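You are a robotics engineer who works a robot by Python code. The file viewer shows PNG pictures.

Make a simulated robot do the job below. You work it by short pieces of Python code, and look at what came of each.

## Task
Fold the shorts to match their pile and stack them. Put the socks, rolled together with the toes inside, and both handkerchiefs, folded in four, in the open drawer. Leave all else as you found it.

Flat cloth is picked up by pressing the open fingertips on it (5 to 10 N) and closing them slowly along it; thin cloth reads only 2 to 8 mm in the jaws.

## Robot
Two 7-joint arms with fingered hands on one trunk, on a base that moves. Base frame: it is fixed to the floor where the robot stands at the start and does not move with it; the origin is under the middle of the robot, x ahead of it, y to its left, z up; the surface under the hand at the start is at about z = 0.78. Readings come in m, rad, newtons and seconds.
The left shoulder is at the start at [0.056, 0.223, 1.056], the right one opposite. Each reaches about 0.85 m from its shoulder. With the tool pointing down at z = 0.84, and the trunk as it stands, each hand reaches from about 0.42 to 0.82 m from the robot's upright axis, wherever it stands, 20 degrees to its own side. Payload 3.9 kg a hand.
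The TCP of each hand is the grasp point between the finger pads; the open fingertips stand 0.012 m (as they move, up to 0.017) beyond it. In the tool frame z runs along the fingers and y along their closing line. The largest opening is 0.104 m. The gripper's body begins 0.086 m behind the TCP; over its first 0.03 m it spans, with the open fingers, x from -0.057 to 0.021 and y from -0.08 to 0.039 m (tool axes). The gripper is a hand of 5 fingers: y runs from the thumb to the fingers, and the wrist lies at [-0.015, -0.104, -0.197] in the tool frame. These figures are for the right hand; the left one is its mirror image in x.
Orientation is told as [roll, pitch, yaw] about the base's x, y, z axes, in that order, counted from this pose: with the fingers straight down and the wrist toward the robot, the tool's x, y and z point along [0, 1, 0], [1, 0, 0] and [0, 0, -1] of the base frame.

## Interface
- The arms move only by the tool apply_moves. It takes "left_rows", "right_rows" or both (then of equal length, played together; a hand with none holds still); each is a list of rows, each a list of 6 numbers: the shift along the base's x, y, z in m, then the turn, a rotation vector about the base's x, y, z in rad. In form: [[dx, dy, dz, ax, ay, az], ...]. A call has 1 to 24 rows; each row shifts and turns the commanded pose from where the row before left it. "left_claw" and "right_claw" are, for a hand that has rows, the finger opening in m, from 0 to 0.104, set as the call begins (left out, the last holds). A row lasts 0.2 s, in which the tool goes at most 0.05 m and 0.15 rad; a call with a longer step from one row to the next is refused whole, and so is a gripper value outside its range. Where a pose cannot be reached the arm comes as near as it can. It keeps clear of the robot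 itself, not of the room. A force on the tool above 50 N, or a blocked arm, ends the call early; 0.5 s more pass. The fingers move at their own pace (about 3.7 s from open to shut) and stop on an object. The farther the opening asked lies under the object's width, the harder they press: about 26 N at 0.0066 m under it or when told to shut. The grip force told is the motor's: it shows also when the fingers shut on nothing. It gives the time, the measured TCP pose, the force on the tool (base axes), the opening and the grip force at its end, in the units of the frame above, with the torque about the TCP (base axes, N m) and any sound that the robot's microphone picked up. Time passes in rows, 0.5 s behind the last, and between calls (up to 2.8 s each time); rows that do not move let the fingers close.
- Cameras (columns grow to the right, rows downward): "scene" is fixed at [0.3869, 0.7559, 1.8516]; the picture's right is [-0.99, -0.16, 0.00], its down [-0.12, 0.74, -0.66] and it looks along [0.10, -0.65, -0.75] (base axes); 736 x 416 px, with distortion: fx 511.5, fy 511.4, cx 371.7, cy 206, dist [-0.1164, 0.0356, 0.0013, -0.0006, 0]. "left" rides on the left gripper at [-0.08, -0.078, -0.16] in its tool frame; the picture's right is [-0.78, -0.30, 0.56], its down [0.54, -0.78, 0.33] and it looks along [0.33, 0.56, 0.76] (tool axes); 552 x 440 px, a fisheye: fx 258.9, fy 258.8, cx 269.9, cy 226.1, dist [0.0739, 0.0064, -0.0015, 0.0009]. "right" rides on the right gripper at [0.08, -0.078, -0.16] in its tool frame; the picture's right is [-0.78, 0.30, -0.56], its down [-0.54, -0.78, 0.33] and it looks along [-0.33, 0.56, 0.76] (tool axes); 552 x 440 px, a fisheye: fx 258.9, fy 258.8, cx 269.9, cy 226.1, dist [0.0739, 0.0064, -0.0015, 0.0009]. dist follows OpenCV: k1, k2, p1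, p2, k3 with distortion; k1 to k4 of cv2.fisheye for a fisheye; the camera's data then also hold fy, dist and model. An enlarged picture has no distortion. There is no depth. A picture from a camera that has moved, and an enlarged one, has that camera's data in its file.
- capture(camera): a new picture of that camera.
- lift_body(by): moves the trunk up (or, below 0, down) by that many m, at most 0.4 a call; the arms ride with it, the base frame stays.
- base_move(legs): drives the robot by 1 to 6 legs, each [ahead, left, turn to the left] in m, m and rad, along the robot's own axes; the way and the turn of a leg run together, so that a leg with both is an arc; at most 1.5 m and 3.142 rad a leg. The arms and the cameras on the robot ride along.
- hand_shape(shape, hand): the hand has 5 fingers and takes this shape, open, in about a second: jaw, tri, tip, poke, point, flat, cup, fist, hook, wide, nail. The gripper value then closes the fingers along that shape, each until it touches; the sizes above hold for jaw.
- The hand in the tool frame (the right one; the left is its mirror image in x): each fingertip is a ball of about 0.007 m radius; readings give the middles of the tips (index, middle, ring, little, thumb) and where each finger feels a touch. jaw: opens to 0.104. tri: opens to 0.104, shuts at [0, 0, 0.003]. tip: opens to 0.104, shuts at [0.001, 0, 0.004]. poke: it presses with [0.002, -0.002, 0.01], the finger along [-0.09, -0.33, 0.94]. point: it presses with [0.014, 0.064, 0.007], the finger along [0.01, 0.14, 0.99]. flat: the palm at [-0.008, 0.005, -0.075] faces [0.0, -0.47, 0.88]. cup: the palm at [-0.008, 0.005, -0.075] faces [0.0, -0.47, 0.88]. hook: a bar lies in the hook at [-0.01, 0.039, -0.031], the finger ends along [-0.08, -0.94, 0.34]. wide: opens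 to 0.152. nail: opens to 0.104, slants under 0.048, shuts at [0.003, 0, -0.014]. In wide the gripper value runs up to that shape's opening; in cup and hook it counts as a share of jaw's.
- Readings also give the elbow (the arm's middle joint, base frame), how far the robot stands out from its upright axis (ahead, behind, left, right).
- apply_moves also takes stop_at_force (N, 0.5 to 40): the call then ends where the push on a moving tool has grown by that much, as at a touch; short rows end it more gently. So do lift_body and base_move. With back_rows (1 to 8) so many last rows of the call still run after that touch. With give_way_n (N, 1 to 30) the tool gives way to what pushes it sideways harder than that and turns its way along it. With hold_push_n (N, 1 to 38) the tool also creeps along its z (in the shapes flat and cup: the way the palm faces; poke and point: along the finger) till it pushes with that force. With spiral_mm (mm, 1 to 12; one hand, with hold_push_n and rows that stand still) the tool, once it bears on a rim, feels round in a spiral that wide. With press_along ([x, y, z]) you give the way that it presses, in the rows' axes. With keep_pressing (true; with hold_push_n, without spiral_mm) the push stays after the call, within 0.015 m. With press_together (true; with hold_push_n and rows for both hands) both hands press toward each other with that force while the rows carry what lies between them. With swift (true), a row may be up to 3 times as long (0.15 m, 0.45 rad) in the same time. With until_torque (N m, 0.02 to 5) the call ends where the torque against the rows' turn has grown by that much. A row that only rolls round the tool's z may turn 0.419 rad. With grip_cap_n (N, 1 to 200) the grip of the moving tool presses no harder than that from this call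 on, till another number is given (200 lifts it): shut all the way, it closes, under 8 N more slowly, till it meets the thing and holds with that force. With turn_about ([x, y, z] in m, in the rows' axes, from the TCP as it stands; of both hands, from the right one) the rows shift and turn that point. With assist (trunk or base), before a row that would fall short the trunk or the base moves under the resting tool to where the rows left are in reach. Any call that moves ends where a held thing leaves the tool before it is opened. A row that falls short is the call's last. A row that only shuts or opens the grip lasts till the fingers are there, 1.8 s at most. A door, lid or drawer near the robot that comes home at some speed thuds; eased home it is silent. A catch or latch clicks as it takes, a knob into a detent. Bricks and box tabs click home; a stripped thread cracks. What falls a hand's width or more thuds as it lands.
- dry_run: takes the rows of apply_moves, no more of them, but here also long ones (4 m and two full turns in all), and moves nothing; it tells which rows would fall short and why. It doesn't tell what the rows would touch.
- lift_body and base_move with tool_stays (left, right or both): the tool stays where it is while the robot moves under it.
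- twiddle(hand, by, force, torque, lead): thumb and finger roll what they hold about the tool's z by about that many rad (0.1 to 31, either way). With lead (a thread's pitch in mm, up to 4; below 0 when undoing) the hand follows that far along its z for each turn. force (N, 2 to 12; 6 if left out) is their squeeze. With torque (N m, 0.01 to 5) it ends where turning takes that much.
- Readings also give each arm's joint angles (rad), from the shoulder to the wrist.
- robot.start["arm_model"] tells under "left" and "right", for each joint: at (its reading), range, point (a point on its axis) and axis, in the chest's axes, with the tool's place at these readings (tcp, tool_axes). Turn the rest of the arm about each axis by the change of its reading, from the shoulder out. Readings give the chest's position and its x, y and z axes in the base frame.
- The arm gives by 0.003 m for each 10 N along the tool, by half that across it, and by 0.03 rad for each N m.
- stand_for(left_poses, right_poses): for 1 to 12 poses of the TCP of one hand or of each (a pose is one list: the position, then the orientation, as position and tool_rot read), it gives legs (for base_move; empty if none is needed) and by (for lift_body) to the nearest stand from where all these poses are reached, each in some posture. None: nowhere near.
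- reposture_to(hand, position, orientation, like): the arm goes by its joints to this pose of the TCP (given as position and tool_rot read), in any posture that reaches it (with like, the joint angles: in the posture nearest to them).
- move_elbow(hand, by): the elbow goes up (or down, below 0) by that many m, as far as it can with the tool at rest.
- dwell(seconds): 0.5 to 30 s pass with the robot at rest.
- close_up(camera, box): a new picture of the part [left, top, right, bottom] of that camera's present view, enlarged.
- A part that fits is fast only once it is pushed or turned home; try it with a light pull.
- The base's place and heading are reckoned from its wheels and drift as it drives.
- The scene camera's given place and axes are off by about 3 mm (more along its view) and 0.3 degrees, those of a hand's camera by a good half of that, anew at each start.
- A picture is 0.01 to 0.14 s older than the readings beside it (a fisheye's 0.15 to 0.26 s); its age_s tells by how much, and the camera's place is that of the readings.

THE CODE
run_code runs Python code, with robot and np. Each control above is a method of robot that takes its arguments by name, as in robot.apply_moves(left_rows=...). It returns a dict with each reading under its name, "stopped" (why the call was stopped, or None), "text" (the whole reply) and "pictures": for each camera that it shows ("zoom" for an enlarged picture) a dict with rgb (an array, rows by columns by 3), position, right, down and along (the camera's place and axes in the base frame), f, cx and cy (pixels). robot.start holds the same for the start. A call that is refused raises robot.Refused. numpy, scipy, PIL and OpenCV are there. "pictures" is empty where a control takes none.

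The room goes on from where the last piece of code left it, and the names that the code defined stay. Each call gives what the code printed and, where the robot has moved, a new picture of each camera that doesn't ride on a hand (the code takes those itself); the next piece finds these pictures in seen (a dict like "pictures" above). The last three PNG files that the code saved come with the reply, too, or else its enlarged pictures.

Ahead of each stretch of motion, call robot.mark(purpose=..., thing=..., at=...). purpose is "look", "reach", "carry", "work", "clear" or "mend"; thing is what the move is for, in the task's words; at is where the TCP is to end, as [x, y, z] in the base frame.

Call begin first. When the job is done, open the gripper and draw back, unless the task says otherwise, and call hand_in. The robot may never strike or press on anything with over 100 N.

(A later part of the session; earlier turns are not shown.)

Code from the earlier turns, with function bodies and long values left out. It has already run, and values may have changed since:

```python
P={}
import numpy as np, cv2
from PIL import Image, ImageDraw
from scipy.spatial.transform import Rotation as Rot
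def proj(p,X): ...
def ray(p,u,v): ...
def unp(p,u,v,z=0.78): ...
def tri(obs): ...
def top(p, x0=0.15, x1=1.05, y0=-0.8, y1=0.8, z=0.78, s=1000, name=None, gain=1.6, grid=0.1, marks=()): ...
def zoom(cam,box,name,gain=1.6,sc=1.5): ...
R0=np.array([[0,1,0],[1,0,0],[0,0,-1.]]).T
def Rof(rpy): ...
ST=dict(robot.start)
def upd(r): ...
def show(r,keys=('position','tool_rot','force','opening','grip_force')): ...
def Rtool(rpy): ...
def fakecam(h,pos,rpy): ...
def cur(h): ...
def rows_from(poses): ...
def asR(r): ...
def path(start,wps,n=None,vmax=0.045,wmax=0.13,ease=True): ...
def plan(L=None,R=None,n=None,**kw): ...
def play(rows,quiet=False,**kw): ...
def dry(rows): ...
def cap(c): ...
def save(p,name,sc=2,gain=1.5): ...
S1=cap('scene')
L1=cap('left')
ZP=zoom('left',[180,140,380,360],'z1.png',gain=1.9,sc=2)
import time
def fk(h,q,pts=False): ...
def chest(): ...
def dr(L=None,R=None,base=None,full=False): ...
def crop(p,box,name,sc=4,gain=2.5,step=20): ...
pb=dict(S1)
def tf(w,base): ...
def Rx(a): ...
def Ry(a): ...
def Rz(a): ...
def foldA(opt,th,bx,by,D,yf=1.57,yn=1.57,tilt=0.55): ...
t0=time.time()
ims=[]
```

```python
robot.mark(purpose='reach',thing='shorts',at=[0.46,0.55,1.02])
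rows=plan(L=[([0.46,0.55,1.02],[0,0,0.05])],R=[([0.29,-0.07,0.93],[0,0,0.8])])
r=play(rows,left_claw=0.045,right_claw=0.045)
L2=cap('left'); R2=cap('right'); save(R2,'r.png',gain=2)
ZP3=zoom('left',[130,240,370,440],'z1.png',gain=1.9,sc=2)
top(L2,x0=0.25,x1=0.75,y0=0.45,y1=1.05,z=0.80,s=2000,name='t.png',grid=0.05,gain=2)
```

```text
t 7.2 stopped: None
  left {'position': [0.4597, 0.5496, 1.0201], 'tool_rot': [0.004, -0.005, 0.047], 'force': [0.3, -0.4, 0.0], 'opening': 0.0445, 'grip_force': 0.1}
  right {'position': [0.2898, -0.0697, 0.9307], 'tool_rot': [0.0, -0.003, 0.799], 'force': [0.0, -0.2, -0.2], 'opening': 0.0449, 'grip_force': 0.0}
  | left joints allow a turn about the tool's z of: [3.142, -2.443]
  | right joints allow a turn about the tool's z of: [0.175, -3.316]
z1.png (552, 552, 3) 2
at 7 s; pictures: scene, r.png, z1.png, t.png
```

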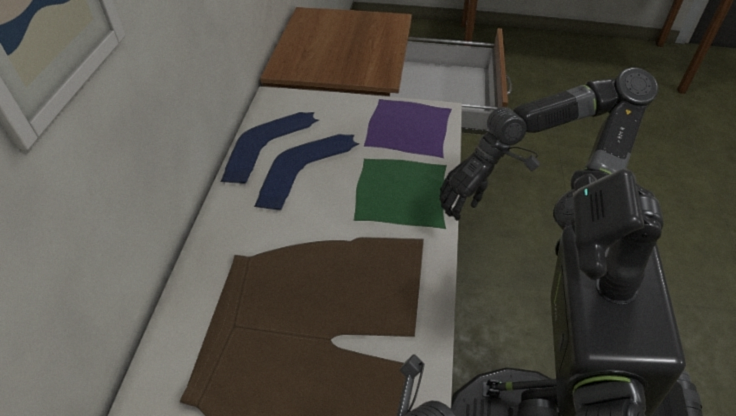

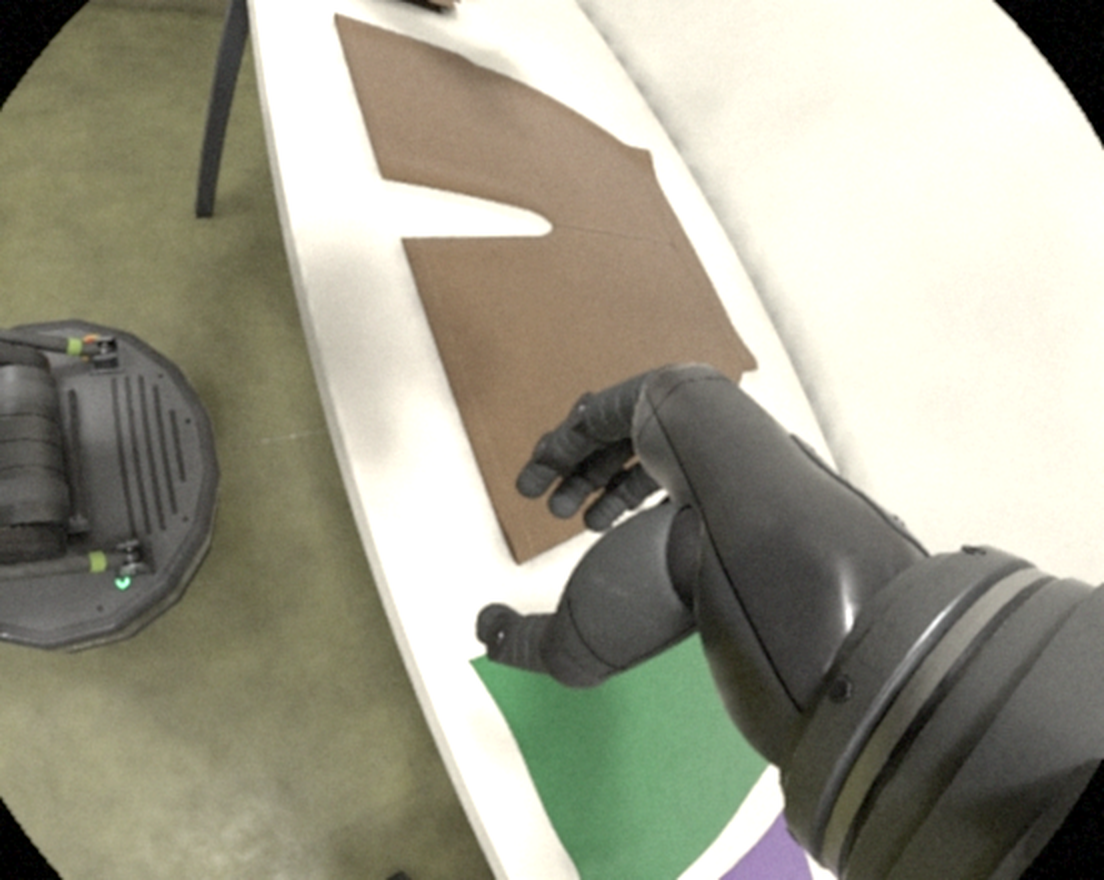

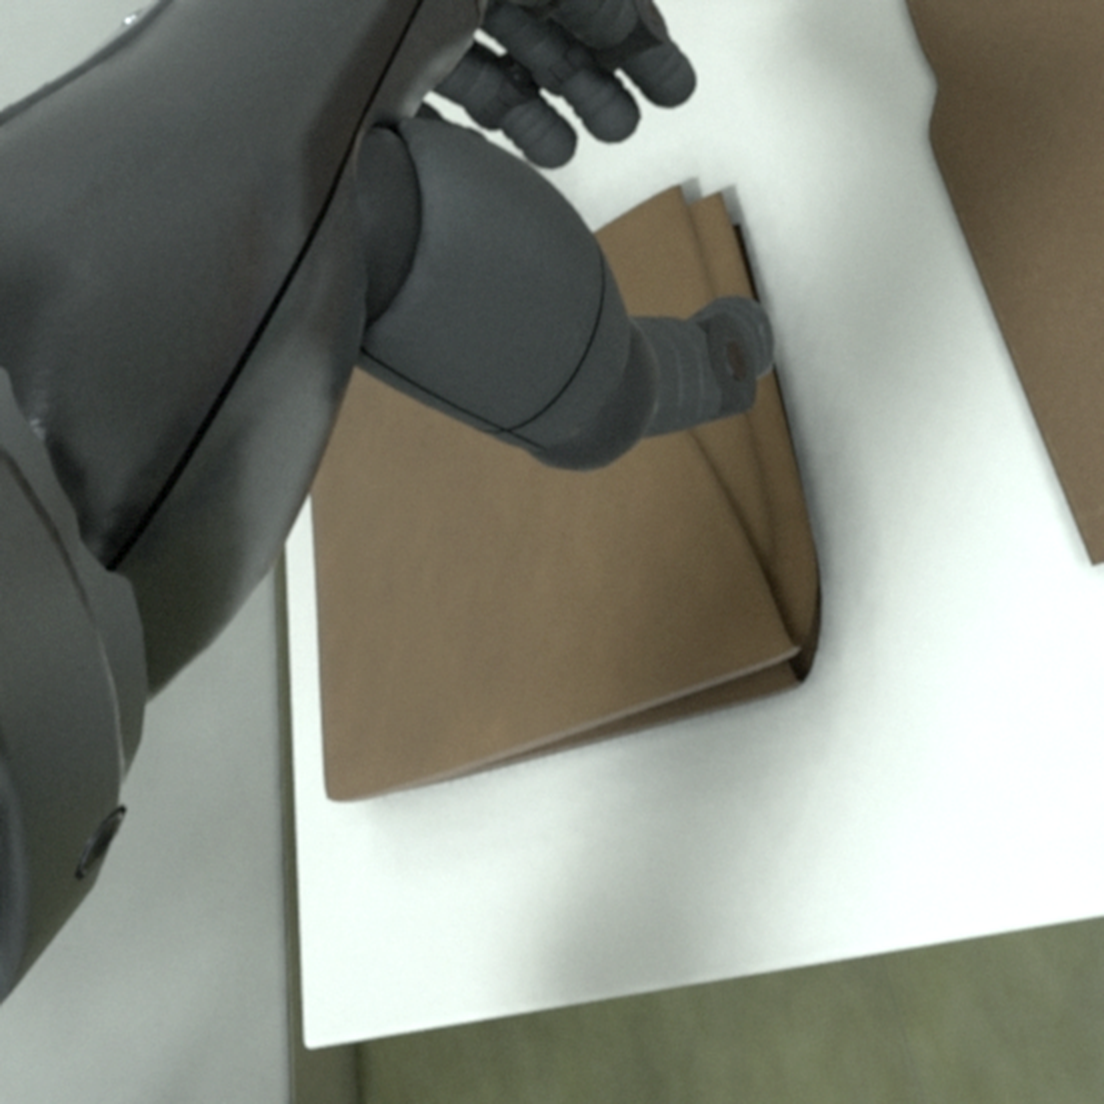

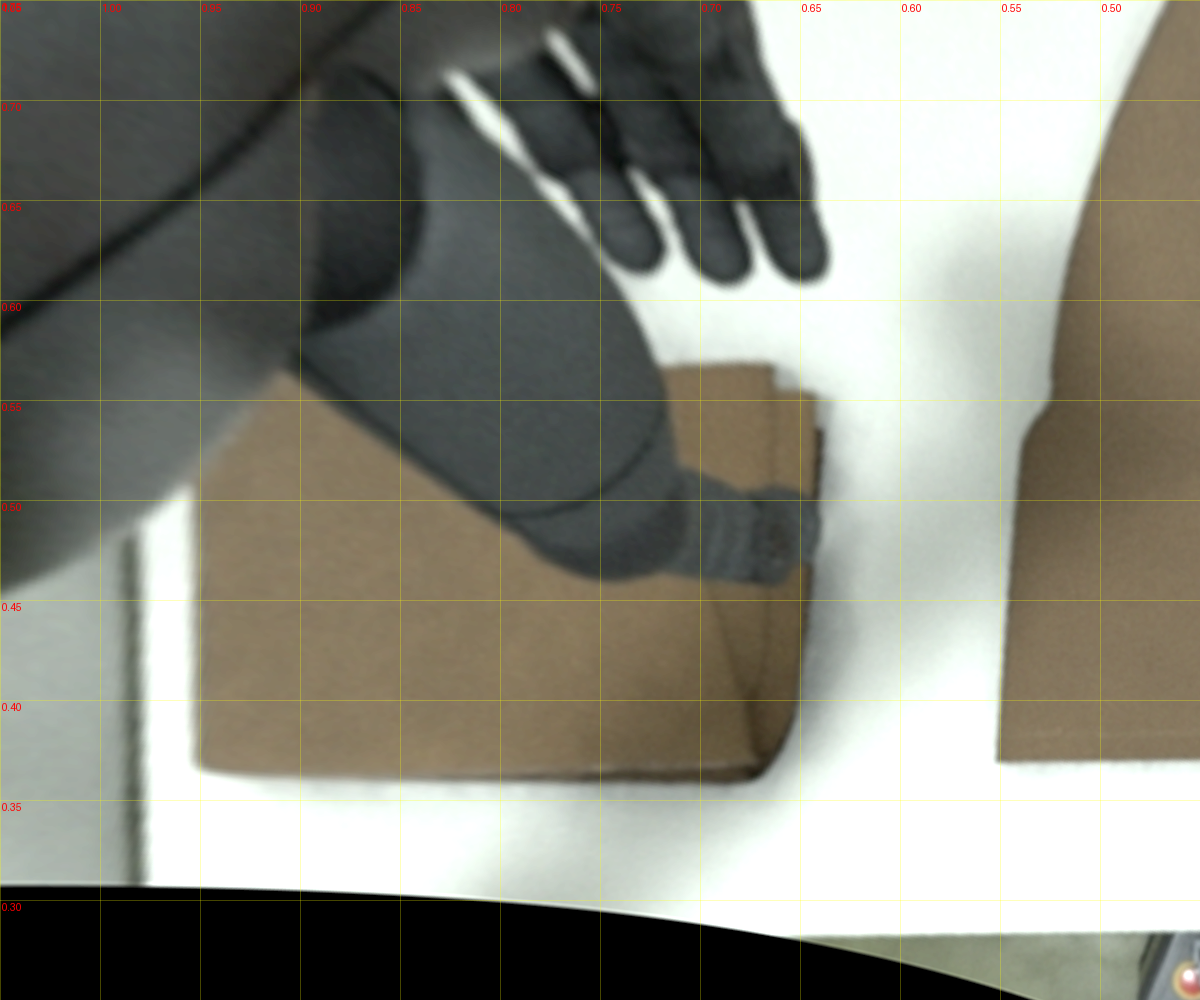

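```python
print('legs',unp(R2,102,108,0),unp(R2,200,438,0))
for a,b in [((850,493),(679,186)),((877,549),(722,192)),((863,582),(739,224))]:
    print(tri([(ZP,a[0]/2-.25,a[1]/2-.25),(ZP3,b[0]/2-.25,b[1]/2-.25)]))
S2=cap('scene')
ZS=zoom('scene',[170,220,440,416],'z3.png',gain=2)
top(ZS,x0=0.3,x1=0.95,y0=-0.15,y1=0.65,z=0.785,s=1600,name='a.png',grid=0.05,gain=2)
top(R2,x0=0.3,x1=0.95,y0=-0.15,y1=0.65,z=0.785,s=1600,name='b.png',grid=0.05,gain=1.5)
top(L2,x0=0.3,x1=0.95,y0=-0.15,y1=0.65,z=0.785,s=1600,name='c.png',grid=0.05,gain=2)
```

```text
legs [0.31181103 0.93588728 0.        ] [ 0.35865044 -0.63507958  0.        ]
(array([0.56752492, 0.66473727, 0.79653966]), [array([0.9, 0.4]), array([-0.5,  0.3])])
(array([0.55518714, 0.64480767, 0.79297037]), [array([1.2, 0.6]), array([-0.8,  0.4])])
(array([0.54223599, 0.64811955, 0.77795799]), [array([1. , 0.5]), array([-0.6,  0.3])])
z3.png (416, 736, 3) 1.5
at 7 s; pictures: a.png, b.png, c.png
```

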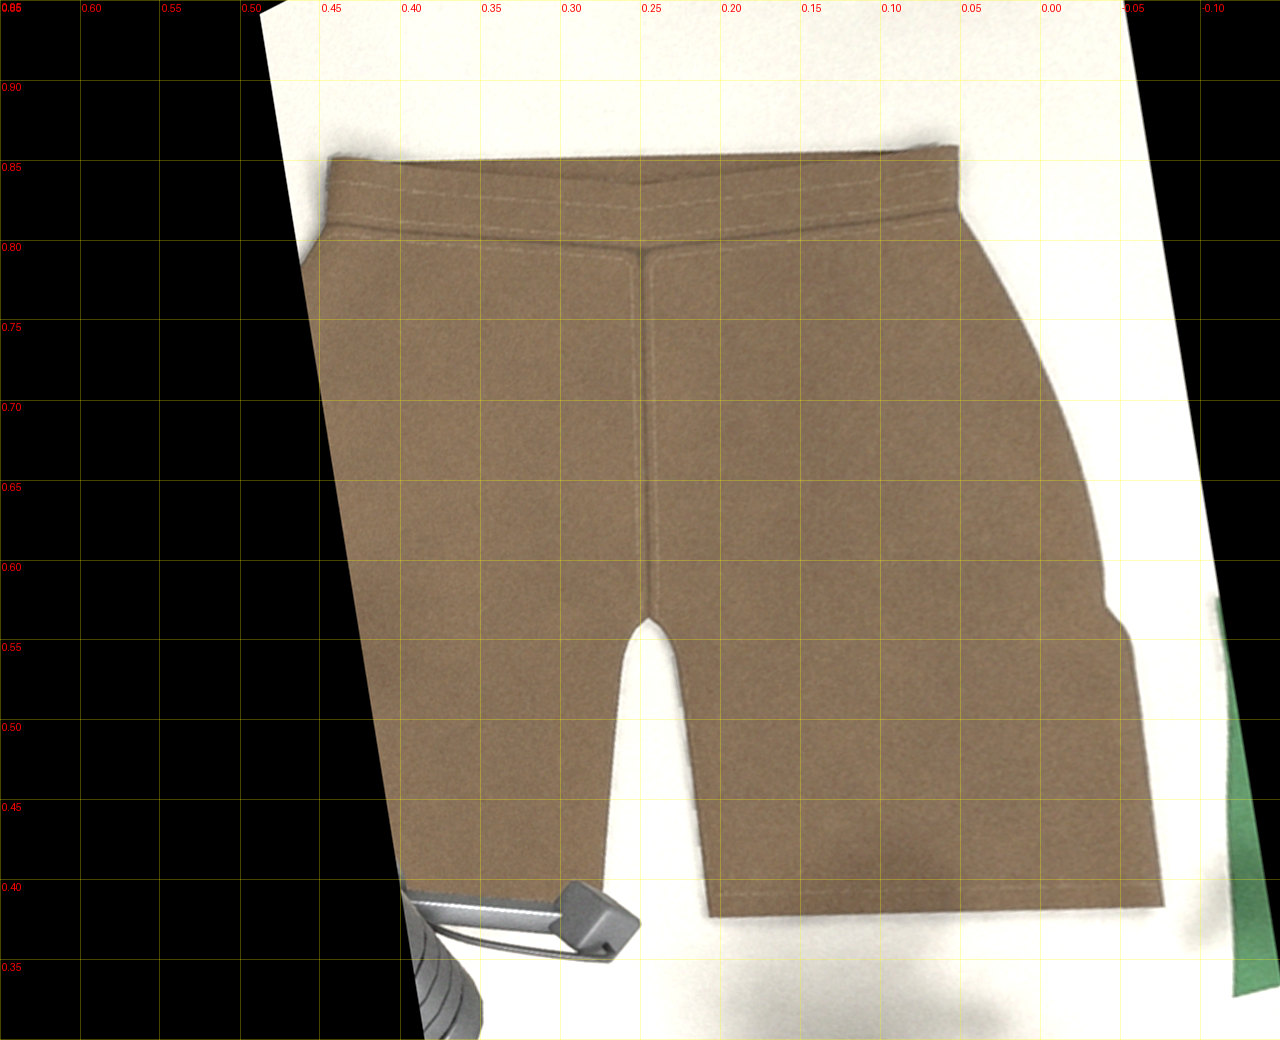

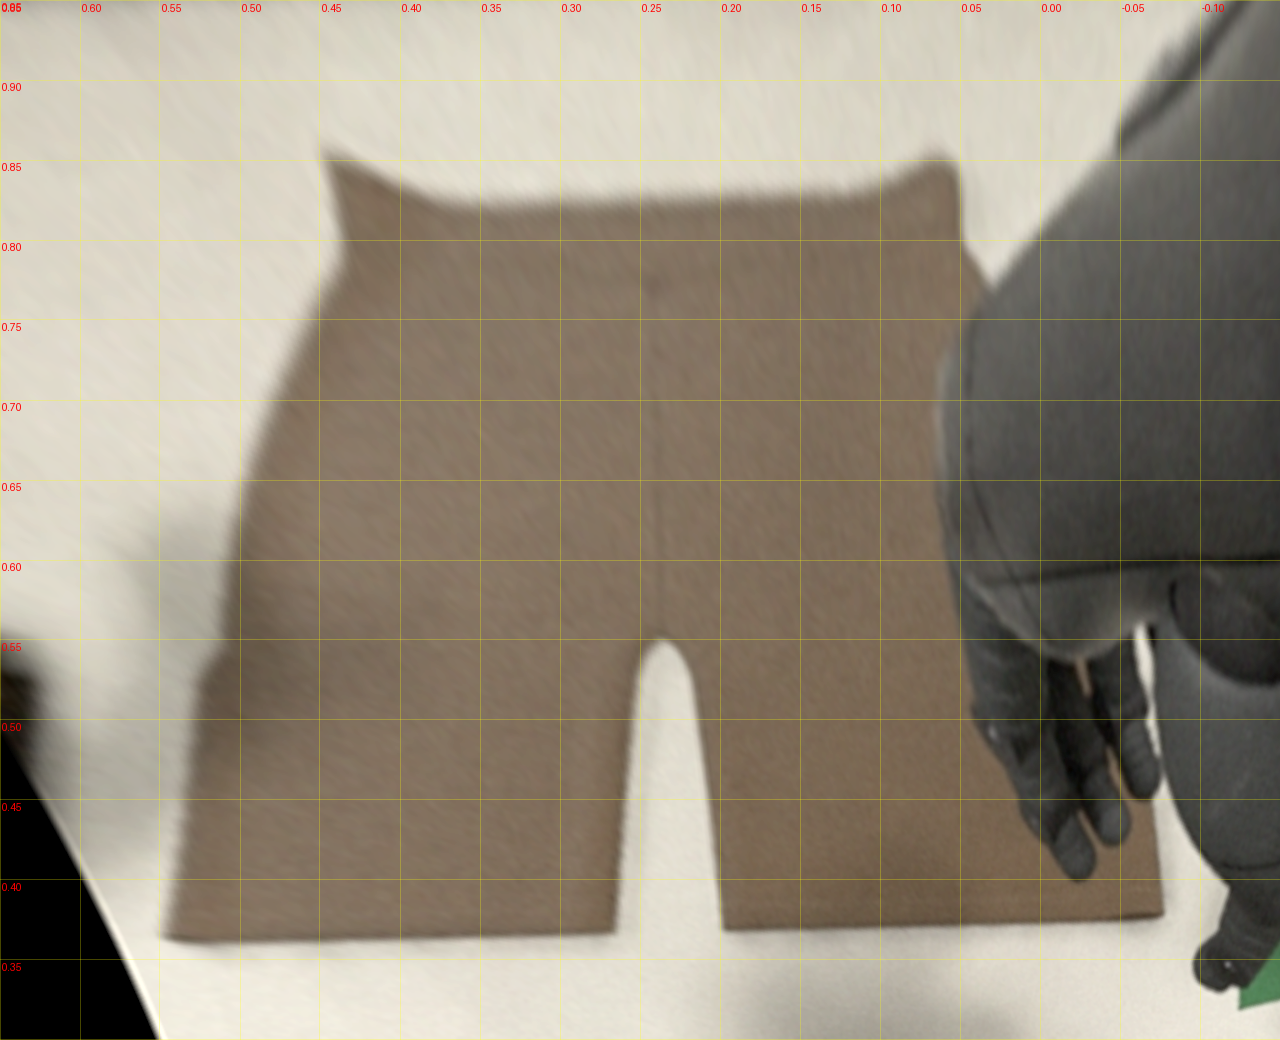

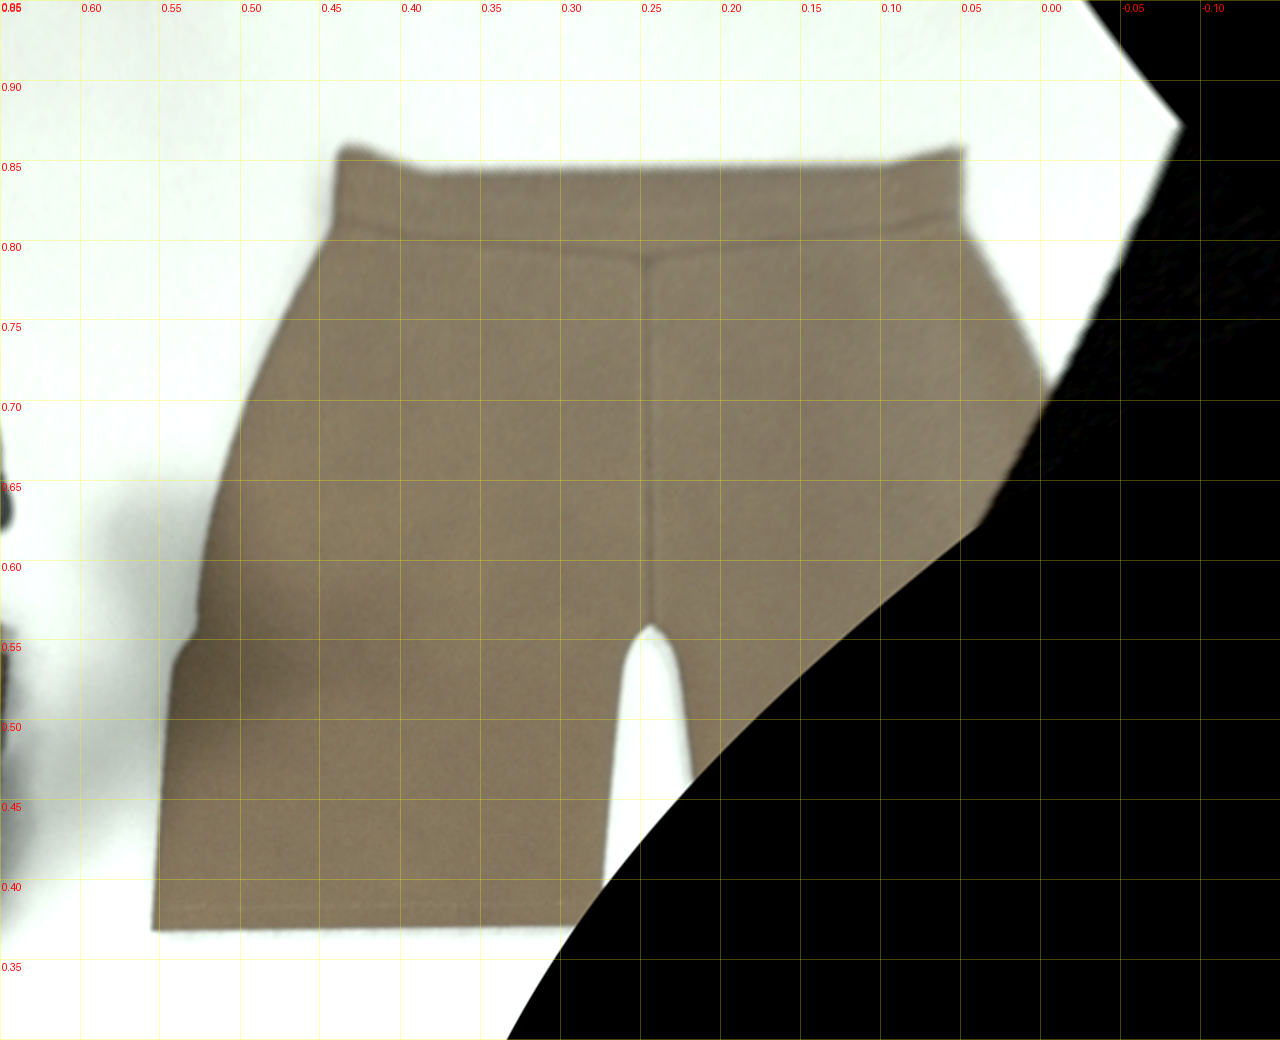

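```python
print(ST['left_fingertips'],ST['right_fingertips'],ST['left_joint angles'],ST['right_joint angles'])
def foldA(th,bx,by,D,tilt=0.6):
    b0=(bx,by,th); b1=(bx,by-D,th)
    Rn=Rz(-1.60); Rf=Rz(1.57)
    N=[([0.405,0.53,0.86],Rn,b0),([0.405,0.53,0.793],Rn,b0),([0.405,0.239+D/2,0.793+0.2],Rn,b0),([0.41,-0.07,0.81],Rx(tilt)*Rn,b1)]
    F=[([0.80,0.42,0.86],Rf,b0),([0.80,0.42,0.793],Rf,b0),([0.80,0.246+D/2,0.793+0.11],Rf,b0),([0.805,0.05,0.81],Rx(tilt)*Rf,b1)]
    return dr(L=N,R=F)
for th in(0.4,0.5,0.6):
  for bx in(0.15,0.18):
    for D in (0.24,0.28):
        ok=[float(round(by,2)) for by in np.arange(0.12,0.37,0.04) if 'every row' in foldA(th,bx,by,D)]
        print(th,bx,D,ok)
print(foldA(0.5,0.16,0.22,0.28))
```

```text
[[-0.0064, 0.0289, 0.0046], [0.0117, 0.0292, 0.0044], [0.0274, 0.0299, 0.0002], [0.0436, 0.032, -0.0117], [-0.0003, -0.0299, 0.0025]] [[0.0053, 0.0297, 0.0041], [-0.0107, 0.0287, 0.004], [-0.0266, 0.0317, 0.0], [-0.0429, 0.031, -0.0121], [0.0007, -0.03, 0.0034]] [2.522, 1.223, -1.915, 2.094, 1.485, -1.388, 0.909] [0.993, 2.124, -0.761, 2.428, 2.232, -0.803, -0.52]
0.4 0.15 0.24 [0.16, 0.2, 0.24]
0.4 0.15 0.28 [0.16, 0.2, 0.24, 0.28]
0.4 0.18 0.24 [0.12, 0.16, 0.2, 0.24]
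0.4 0.18 0.28 [0.12, 0.16, 0.2, 0.24, 0.28]
0.5 0.15 0.24 [0.12, 0.16, 0.2]
0.5 0.15 0.28 [0.12, 0.16, 0.2, 0.24]
0.5 0.18 0.24 [0.12, 0.16, 0.2]
0.5 0.18 0.28 [0.12, 0.16, 0.2, 0.24]
0.6 0.15 0.24 [0.12, 0.16]
0.6 0.15 0.28 [0.12, 0.16, 0.2]
0.6 0.18 0.24 [0.12, 0.16]
0.6 0.18 0.28 [0.12, 0.16, 0.2]
every row is in reach
at 7 s; pictures: scene
```

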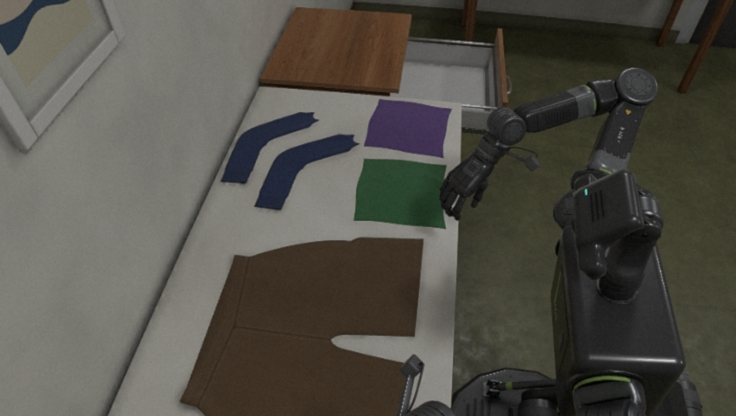

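```python
def leg_to(x,y,th):
    b=ST['robot x, y, heading']; d=Rz(-b[2]).apply([x-b[0],y-b[1],0])[:2]; t=th-b[2]
    if abs(t)>1e-3:
        V=np.array([[np.sin(t),-(1-np.cos(t))],[1-np.cos(t),np.sin(t)]])/t; d=np.linalg.solve(V,d)
    return [float(d[0]),float(d[1]),float(t)]
def drive(x,y,th,**kw):
    r=upd(robot.base_move(legs=[leg_to(x,y,th)],**kw)); show(r); print('  base',r['robot x, y, heading']); return r
robot.mark(purpose='reach',thing='shorts',at=[0.405,0.53,0.84])
drive(0.155,0.22,0.4)
Rn=Rz(-1.60); Rf=Rz(1.57)
rows=plan(L=[([0.42,0.58,0.95],Rz(-0.9)),([0.405,0.530,0.83],Rn)],R=[([0.70,0.27,0.92],Rz(1.4)),([0.80,0.42,0.83],Rf)]); dry(rows)
```

```text
t 9.3 stopped: None
  left {'position': [0.4586, 0.6812, 1.0198], 'tool_rot': [0.003, -0.005, 0.456], 'force': [0.1, -0.1, -0.3], 'opening': 0.0445, 'grip_force': 0.1}
  right {'position': [0.5468, 0.0451, 0.9303], 'tool_rot': [0.002, -0.003, 1.203], 'force': [0.2, 0.0, -0.2], 'opening': 0.0449, 'grip_force': 0.1}
  base [0.1528, 0.222, 0.405]
17 rows: every row is in reach
at 9 s; pictures: scene
```

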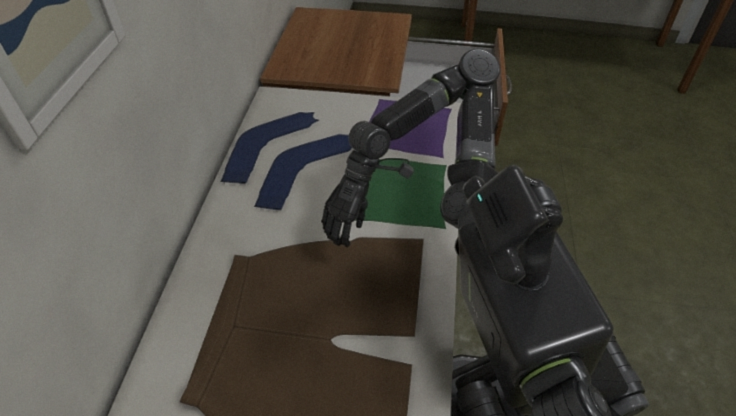

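```python
r=play(rows,left_claw=0.034,right_claw=0.034)
def tips(h):
    p,R=cur(h); return p+np.array(ST[f'{h}_fingertips'])@(R.as_matrix()@R0).T
def look(h,name,c=None,half=0.12,z=0.783,s=3500,gain=1.8):
    p=cap(h); c=cur(h)[0] if c is None else c
    top(p,x0=c[0]-half,x1=c[0]+half,y0=c[1]-half,y1=c[1]+half,z=z,s=s,name=name,grid=0.02,gain=gain,marks=tips(h)); return p
L3=look('left','a.png'); R3=look('right','b.png')
print(tips('left').round(3),tips('right').round(3),ST['left_elbow'],ST['right_elbow'])
```

```text
t 14.4 stopped: None
  left {'position': [0.4048, 0.5311, 0.8307], 'tool_rot': [-0.004, -0.005, -1.595], 'force': [0.1, -0.3, -0.1], 'opening': 0.0336, 'grip_force': 0.0}
  right {'position': [0.7998, 0.4197, 0.8307], 'tool_rot': [-0.002, -0.002, 1.569], 'force': [-0.1, 0.0, 0.1], 'opening': 0.033, 'grip_force': 0.1}
  | left joints allow a turn about the tool's z of: [2.618, -1.222]
  | right joints allow a turn about the tool's z of: [2.443, -0.349]
[[0.398 0.508 0.826]
 [0.416 0.507 0.827]
 [0.431 0.507 0.831]
 [0.447 0.504 0.842]
 [0.405 0.556 0.828]] [[0.794 0.444 0.827]
 [0.811 0.444 0.827]
 [0.827 0.444 0.83 ]
 [0.843 0.447 0.843]
 [0.799 0.395 0.828]] [0.158, 0.773, 1.088] [0.603, 0.103, 0.967]
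at 14 s; pictures: scene, a.png, b.png
```

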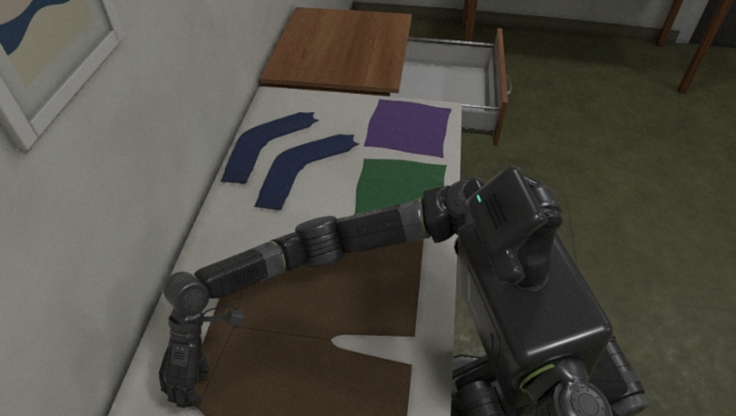

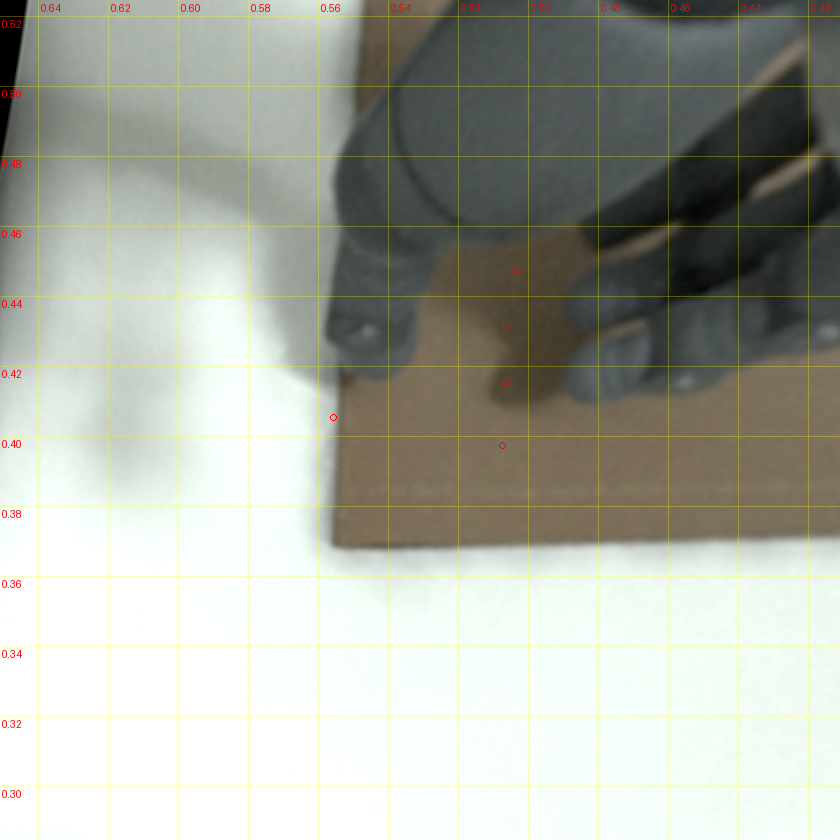

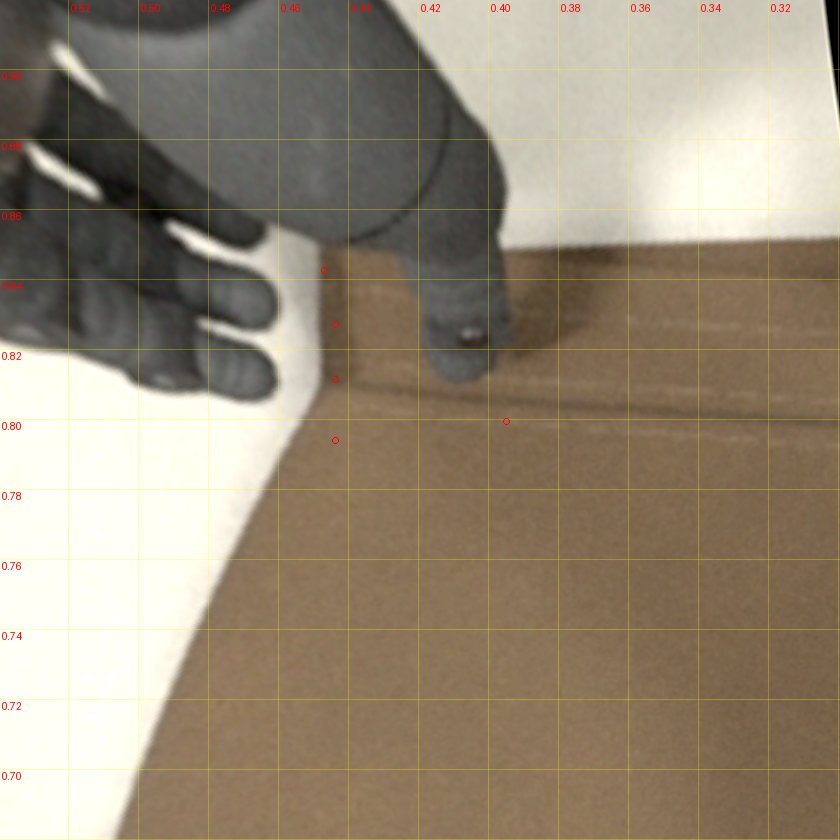

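```python
robot.mark(purpose='reach',thing='shorts',at=[0.405,0.527,0.793])
rows=plan(L=[([0.405,0.527,0.798],Rn)],R=[([0.80,0.42,0.798],Rf)],n=3)
r=play(rows)
Z6=[0.]*6
r=upd(robot.apply_moves(left_rows=[Z6]*5,right_rows=[Z6]*5,hold_push_n=7)); print(r['text'])
```

```text
t 15.3 stopped: None
  left {'position': [0.405, 0.5264, 0.798], 'tool_rot': [0.002, 0.004, -1.604], 'force': [0.4, -0.5, 0.2], 'opening': 0.0336, 'grip_force': 0.0}
  right {'position': [0.8001, 0.42, 0.7981], 'tool_rot': [0.002, -0.002, 1.569], 'force': [-0.3, 0.0, 0.2], 'opening': 0.033, 'grip_force': 0.0}
  | left joints allow a turn about the tool's z of: [2.618, -1.222]
  | right joints allow a turn about the tool's z of: [2.443, -0.349]
time_s: 16.9
left_position: [0.405, 0.5257, 0.7931]
left_tool_rot: [0.003, -0.002, -1.604]
left_force: [-1.6, -0.4, 7.9]
left_mean force: [-0.56, -0.33, 4.42]
left_wrist_torque: [-0.1, 0.03, -0.04]
left_opening: 0.0332
left_grip_force: 0.1
left_shape: jaw
left_fingertips: [[-0.0067, 0.0237, 0.0047], [0.0109, 0.0235, 0.0034], [0.0266, 0.0238, 0.0], [0.0433, 0.0266, -0.0114], [0.0, -0.0247, 0.0029]]
left_joint angles: [1.868, 1.065, -1.962, 2.058, 2.145, -1.026, -1.288]
left_elbow: [0.168, 0.772, 1.073]
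right_position: [0.7997, 0.4207, 0.7933]
right_tool_rot: [-0.002, -0.004, 1.569]
right_force: [0.3, -0.4, 6.3]
right_mean force: [0.13, -0.24, 4.31]
right_wrist_torque: [0.02, -0.05, -0.01]
right_opening: 0.0355
right_grip_force: 10.3
right_shape: jaw
right_fingertips: [[0.0056, 0.0226, 0.0037], [-0.0116, 0.0232, 0.0048], [-0.0274, 0.0225, 0.0002], [-0.0422, 0.0243, -0.0124], [0.0002, -0.025, 0.0026]]
right_joint angles: [1.353, 0.223, -0.84, 0.84, 1.307, -1.271, -0.782]
right_elbow: [0.597, 0.106, 0.95]
left joints allow a turn about the tool's z of: [2.618, -1.222]
right joints allow a turn about the tool's z of: [2.443, -0.349]
trunk travel left (down, up): [-0.18, 0.212]
robot x, y, heading: [0.1529, 0.222, 0.405]
stands out: [0.74, 0.42, 0.58, 0.36]
chest position: [0.1703, 0.2291, 1.0626]
chest axes: [[0.9068, 0.3903, -0.1593], [-0.3955, 0.9185, -0.0007], [0.146, 0.0637, 0.9872]]
at 17 s; pictures: scene
```

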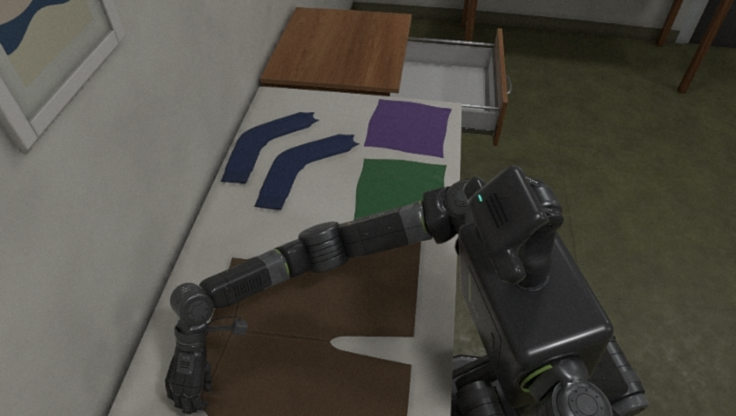

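```python
robot.mark(purpose='work',thing='shorts',at=[0.405,0.512,0.793])
rw=[[0,-0.0025,0,0,0,0]]*6+[Z6]*3
r=upd(robot.apply_moves(left_rows=rw,right_rows=rw,left_claw=0.0,right_claw=0.0,hold_push_n=7)); print(r['text'])
def pinchview(h,name,gain=1.8):
    box=[200,190,360,350] if h=='left' else [180,190,340,350]
    r=robot.close_up(camera=h,box=box); p=r['pictures']['zoom']; save(p,name,sc=1.5,gain=gain); return p
pinchview('left','a.png'); pinchview('right','b.png')
```

```text
time_s: 20.0
left_position: [0.4054, 0.5114, 0.7938]
left_tool_rot: [0.005, 0.003, -1.604]
left_force: [0.3, 0.8, 6.2]
left_mean force: [0.65, 0.47, 6.75]
left_wrist_torque: [0.03, 0.04, -0.04]
left_opening: 0.0
left_grip_force: 26.3
left_shape: jaw
left_fingertips: [[-0.006, 0.0054, 0.0044], [0.0123, 0.004, 0.0042], [0.0268, -0.0001, 0.0003], [0.0429, 0.0019, -0.0122], [0.0015, -0.0078, 0.0037]]
left_joint angles: [1.866, 1.04, -1.958, 2.089, 2.119, -0.995, -1.23]
left_elbow: [0.176, 0.771, 1.074]
right_position: [0.8004, 0.4068, 0.7936]
right_tool_rot: [-0.003, -0.005, 1.571]
right_force: [1.4, 1.5, 7.6]
right_mean force: [-0.16, 2.0, 8.12]
right_wrist_torque: [0.08, 0.06, 0.0]
right_opening: 0.0038
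right_grip_force: 26.1
right_shape: jaw
right_fingertips: [[0.0119, 0.01, 0.0037], [-0.0114, 0.0071, 0.0027], [-0.0272, 0.0038, 0.0001], [-0.0432, 0.0055, -0.0122], [0.0032, 0.0007, -0.0008]]
right_joint angles: [1.333, 0.264, -0.829, 0.895, 1.312, -1.286, -0.775]
right_elbow: [0.598, 0.092, 0.946]
left joints allow a turn about the tool's z of: [2.618, -1.222]
right joints allow a turn about the tool's z of: [2.443, -0.349]
trunk travel left (down, up): [-0.18, 0.212]
robot x, y, heading: [0.1529, 0.2221, 0.405]
stands out: [0.73, 0.42, 0.57, 0.37]
chest position: [0.1706, 0.2295, 1.0626]
chest axes: [[0.9068, 0.3902, -0.1598], [-0.3954, 0.9185, -0.001], [0.1464, 0.064, 0.9872]]
at 20 s; pictures: scene, a.png, b.png
```

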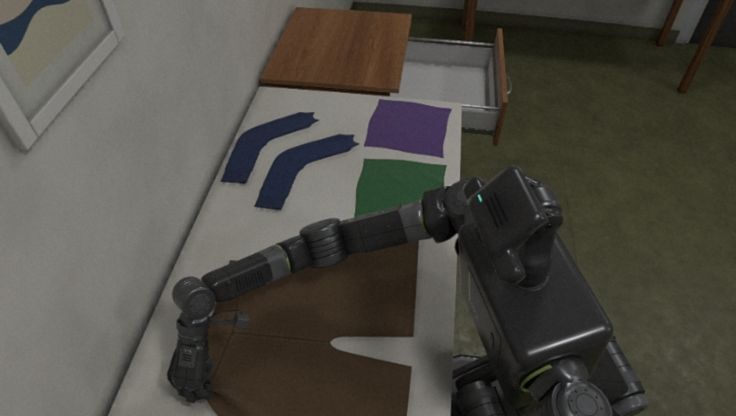

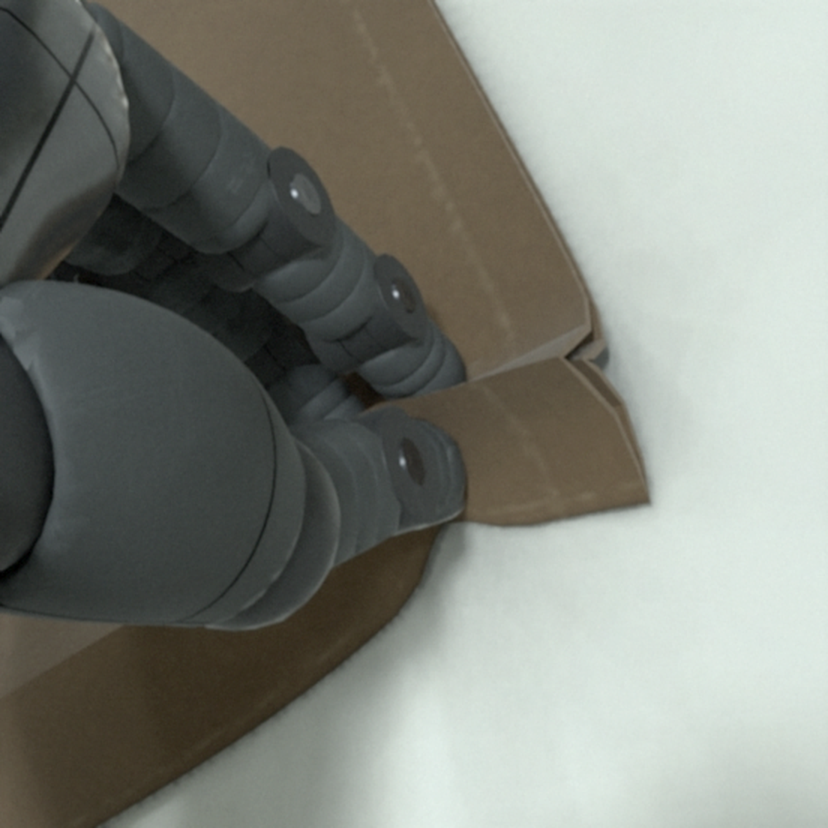

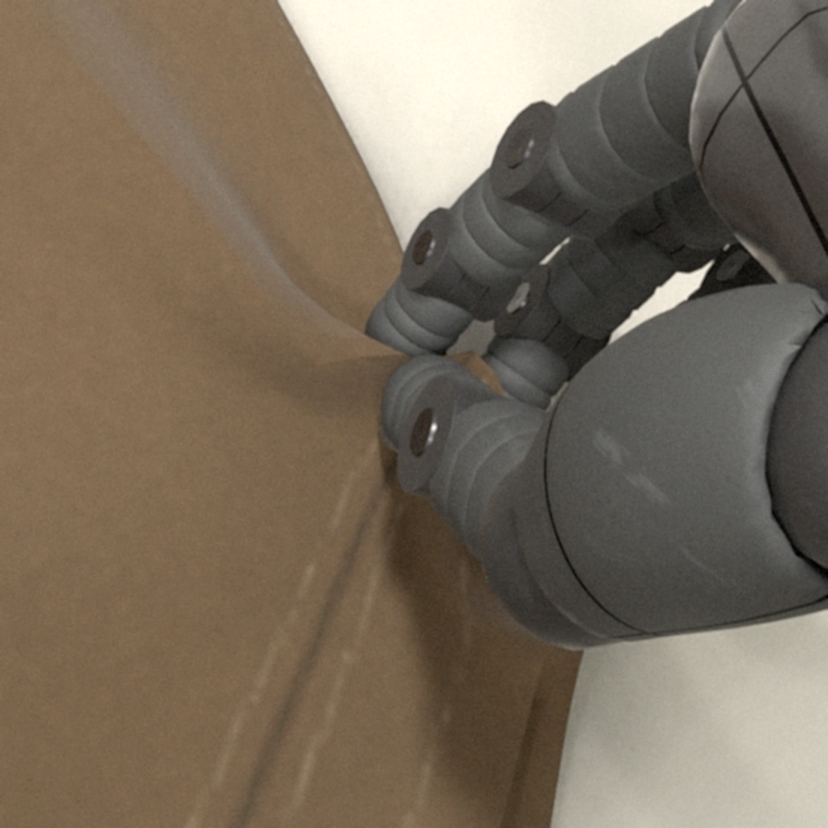

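```python
D=0.22
b=ST['robot x, y, heading']; b1=(b[0],b[1]-D,b[2])
N1=[([0.405,0.495,0.835],Rn),([0.407,0.35,0.99],Rx(0.1)*Rn)]; F1=[([0.80,0.403,0.815],Rf),([0.798,0.36,0.885],Rx(0.1)*Rf)]
N3=[([0.412,0.03,0.90],Rx(0.45)*Rn),([0.414,-0.025,0.812],Rx(0.6)*Rn)]; F3=[([0.803,0.115,0.85],Rx(0.45)*Rf),([0.805,0.098,0.812],Rx(0.6)*Rf)]
print(dr(L=N1+[w+(b1,) for w in N3],R=F1+[w+(b1,) for w in F3]))
robot.mark(purpose='work',thing='shorts',at=[0.407,0.35,0.99])
rows=plan(L=N1,R=F1,vmax=0.03)
r=play(rows)
L4=cap('left'); R4=cap('right'); save(L4,'a.png',sc=1.5); save(R4,'b.png',sc=1.5)
```

```text
every row is in reach
t 23.3 stopped: None
  left {'position': [0.407, 0.3487, 0.9873], 'tool_rot': [-0.007, 0.098, -1.604], 'force': [0.5, -0.2, -0.9], 'opening': 0.0, 'grip_force': 26.2}
  right {'position': [0.7978, 0.3578, 0.8797], 'tool_rot': [0.007, -0.091, 1.571], 'force': [-0.3, -0.7, -0.2], 'opening': 0.0021, 'grip_force': 26.1}
  | left joints allow a turn about the tool's z of: [2.793, -1.745]
  | right joints allow a turn about the tool's z of: [2.967, -0.698]
at 24 s; pictures: scene, a.png, b.png
```

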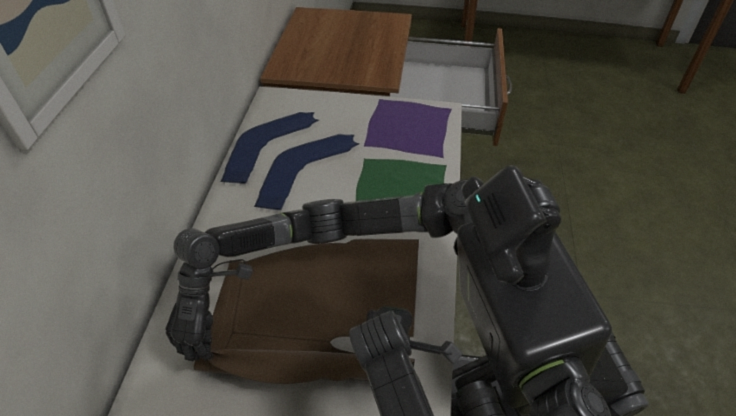

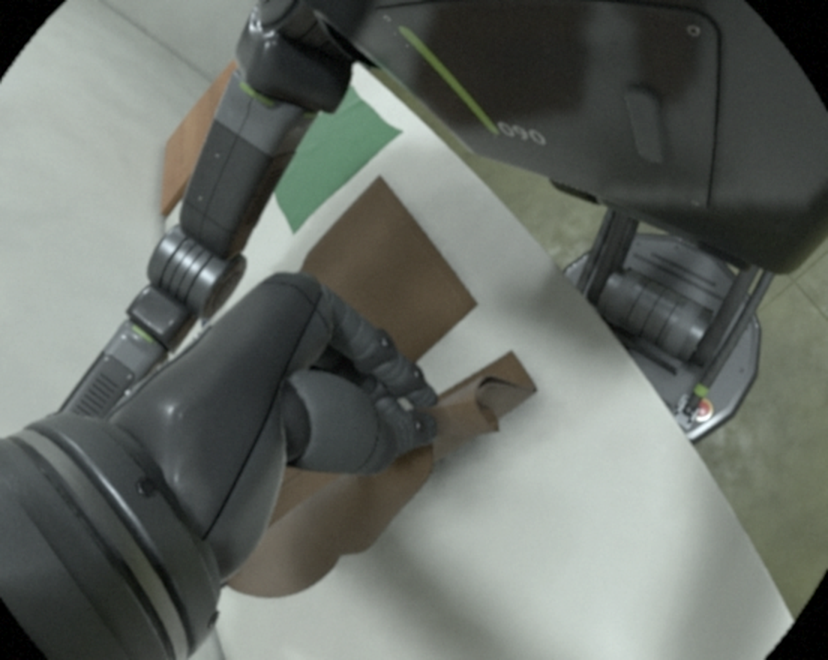

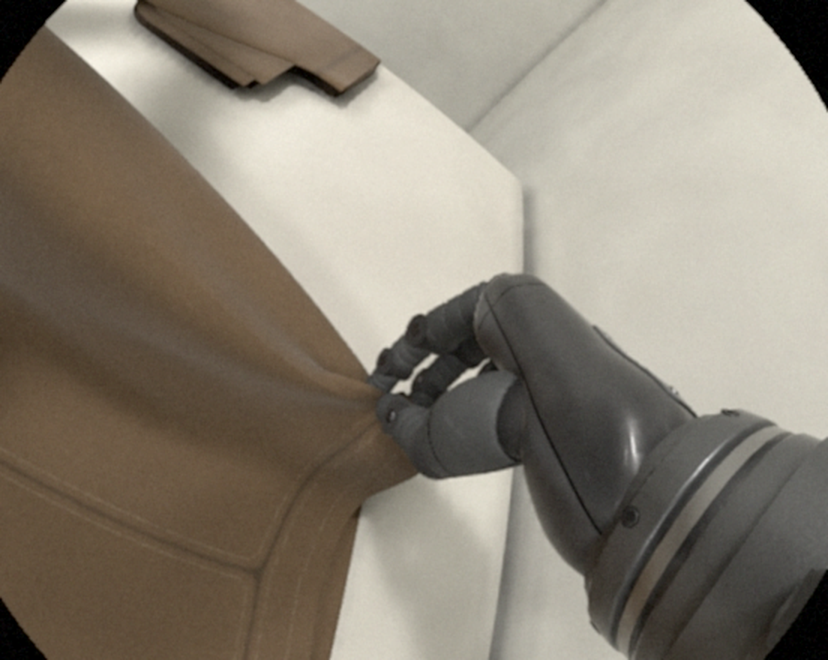

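```python
ZS=zoom('scene',[160,220,460,416],'z3.png',gain=2)
top(ZS,x0=0.3,x1=0.95,y0=-0.15,y1=0.65,z=0.783,s=1400,name='a.png',grid=0.05,gain=2)
```

```text
z3.png (416, 736, 3) 1.5
at 24 s; pictures: z3.png, a.png
```

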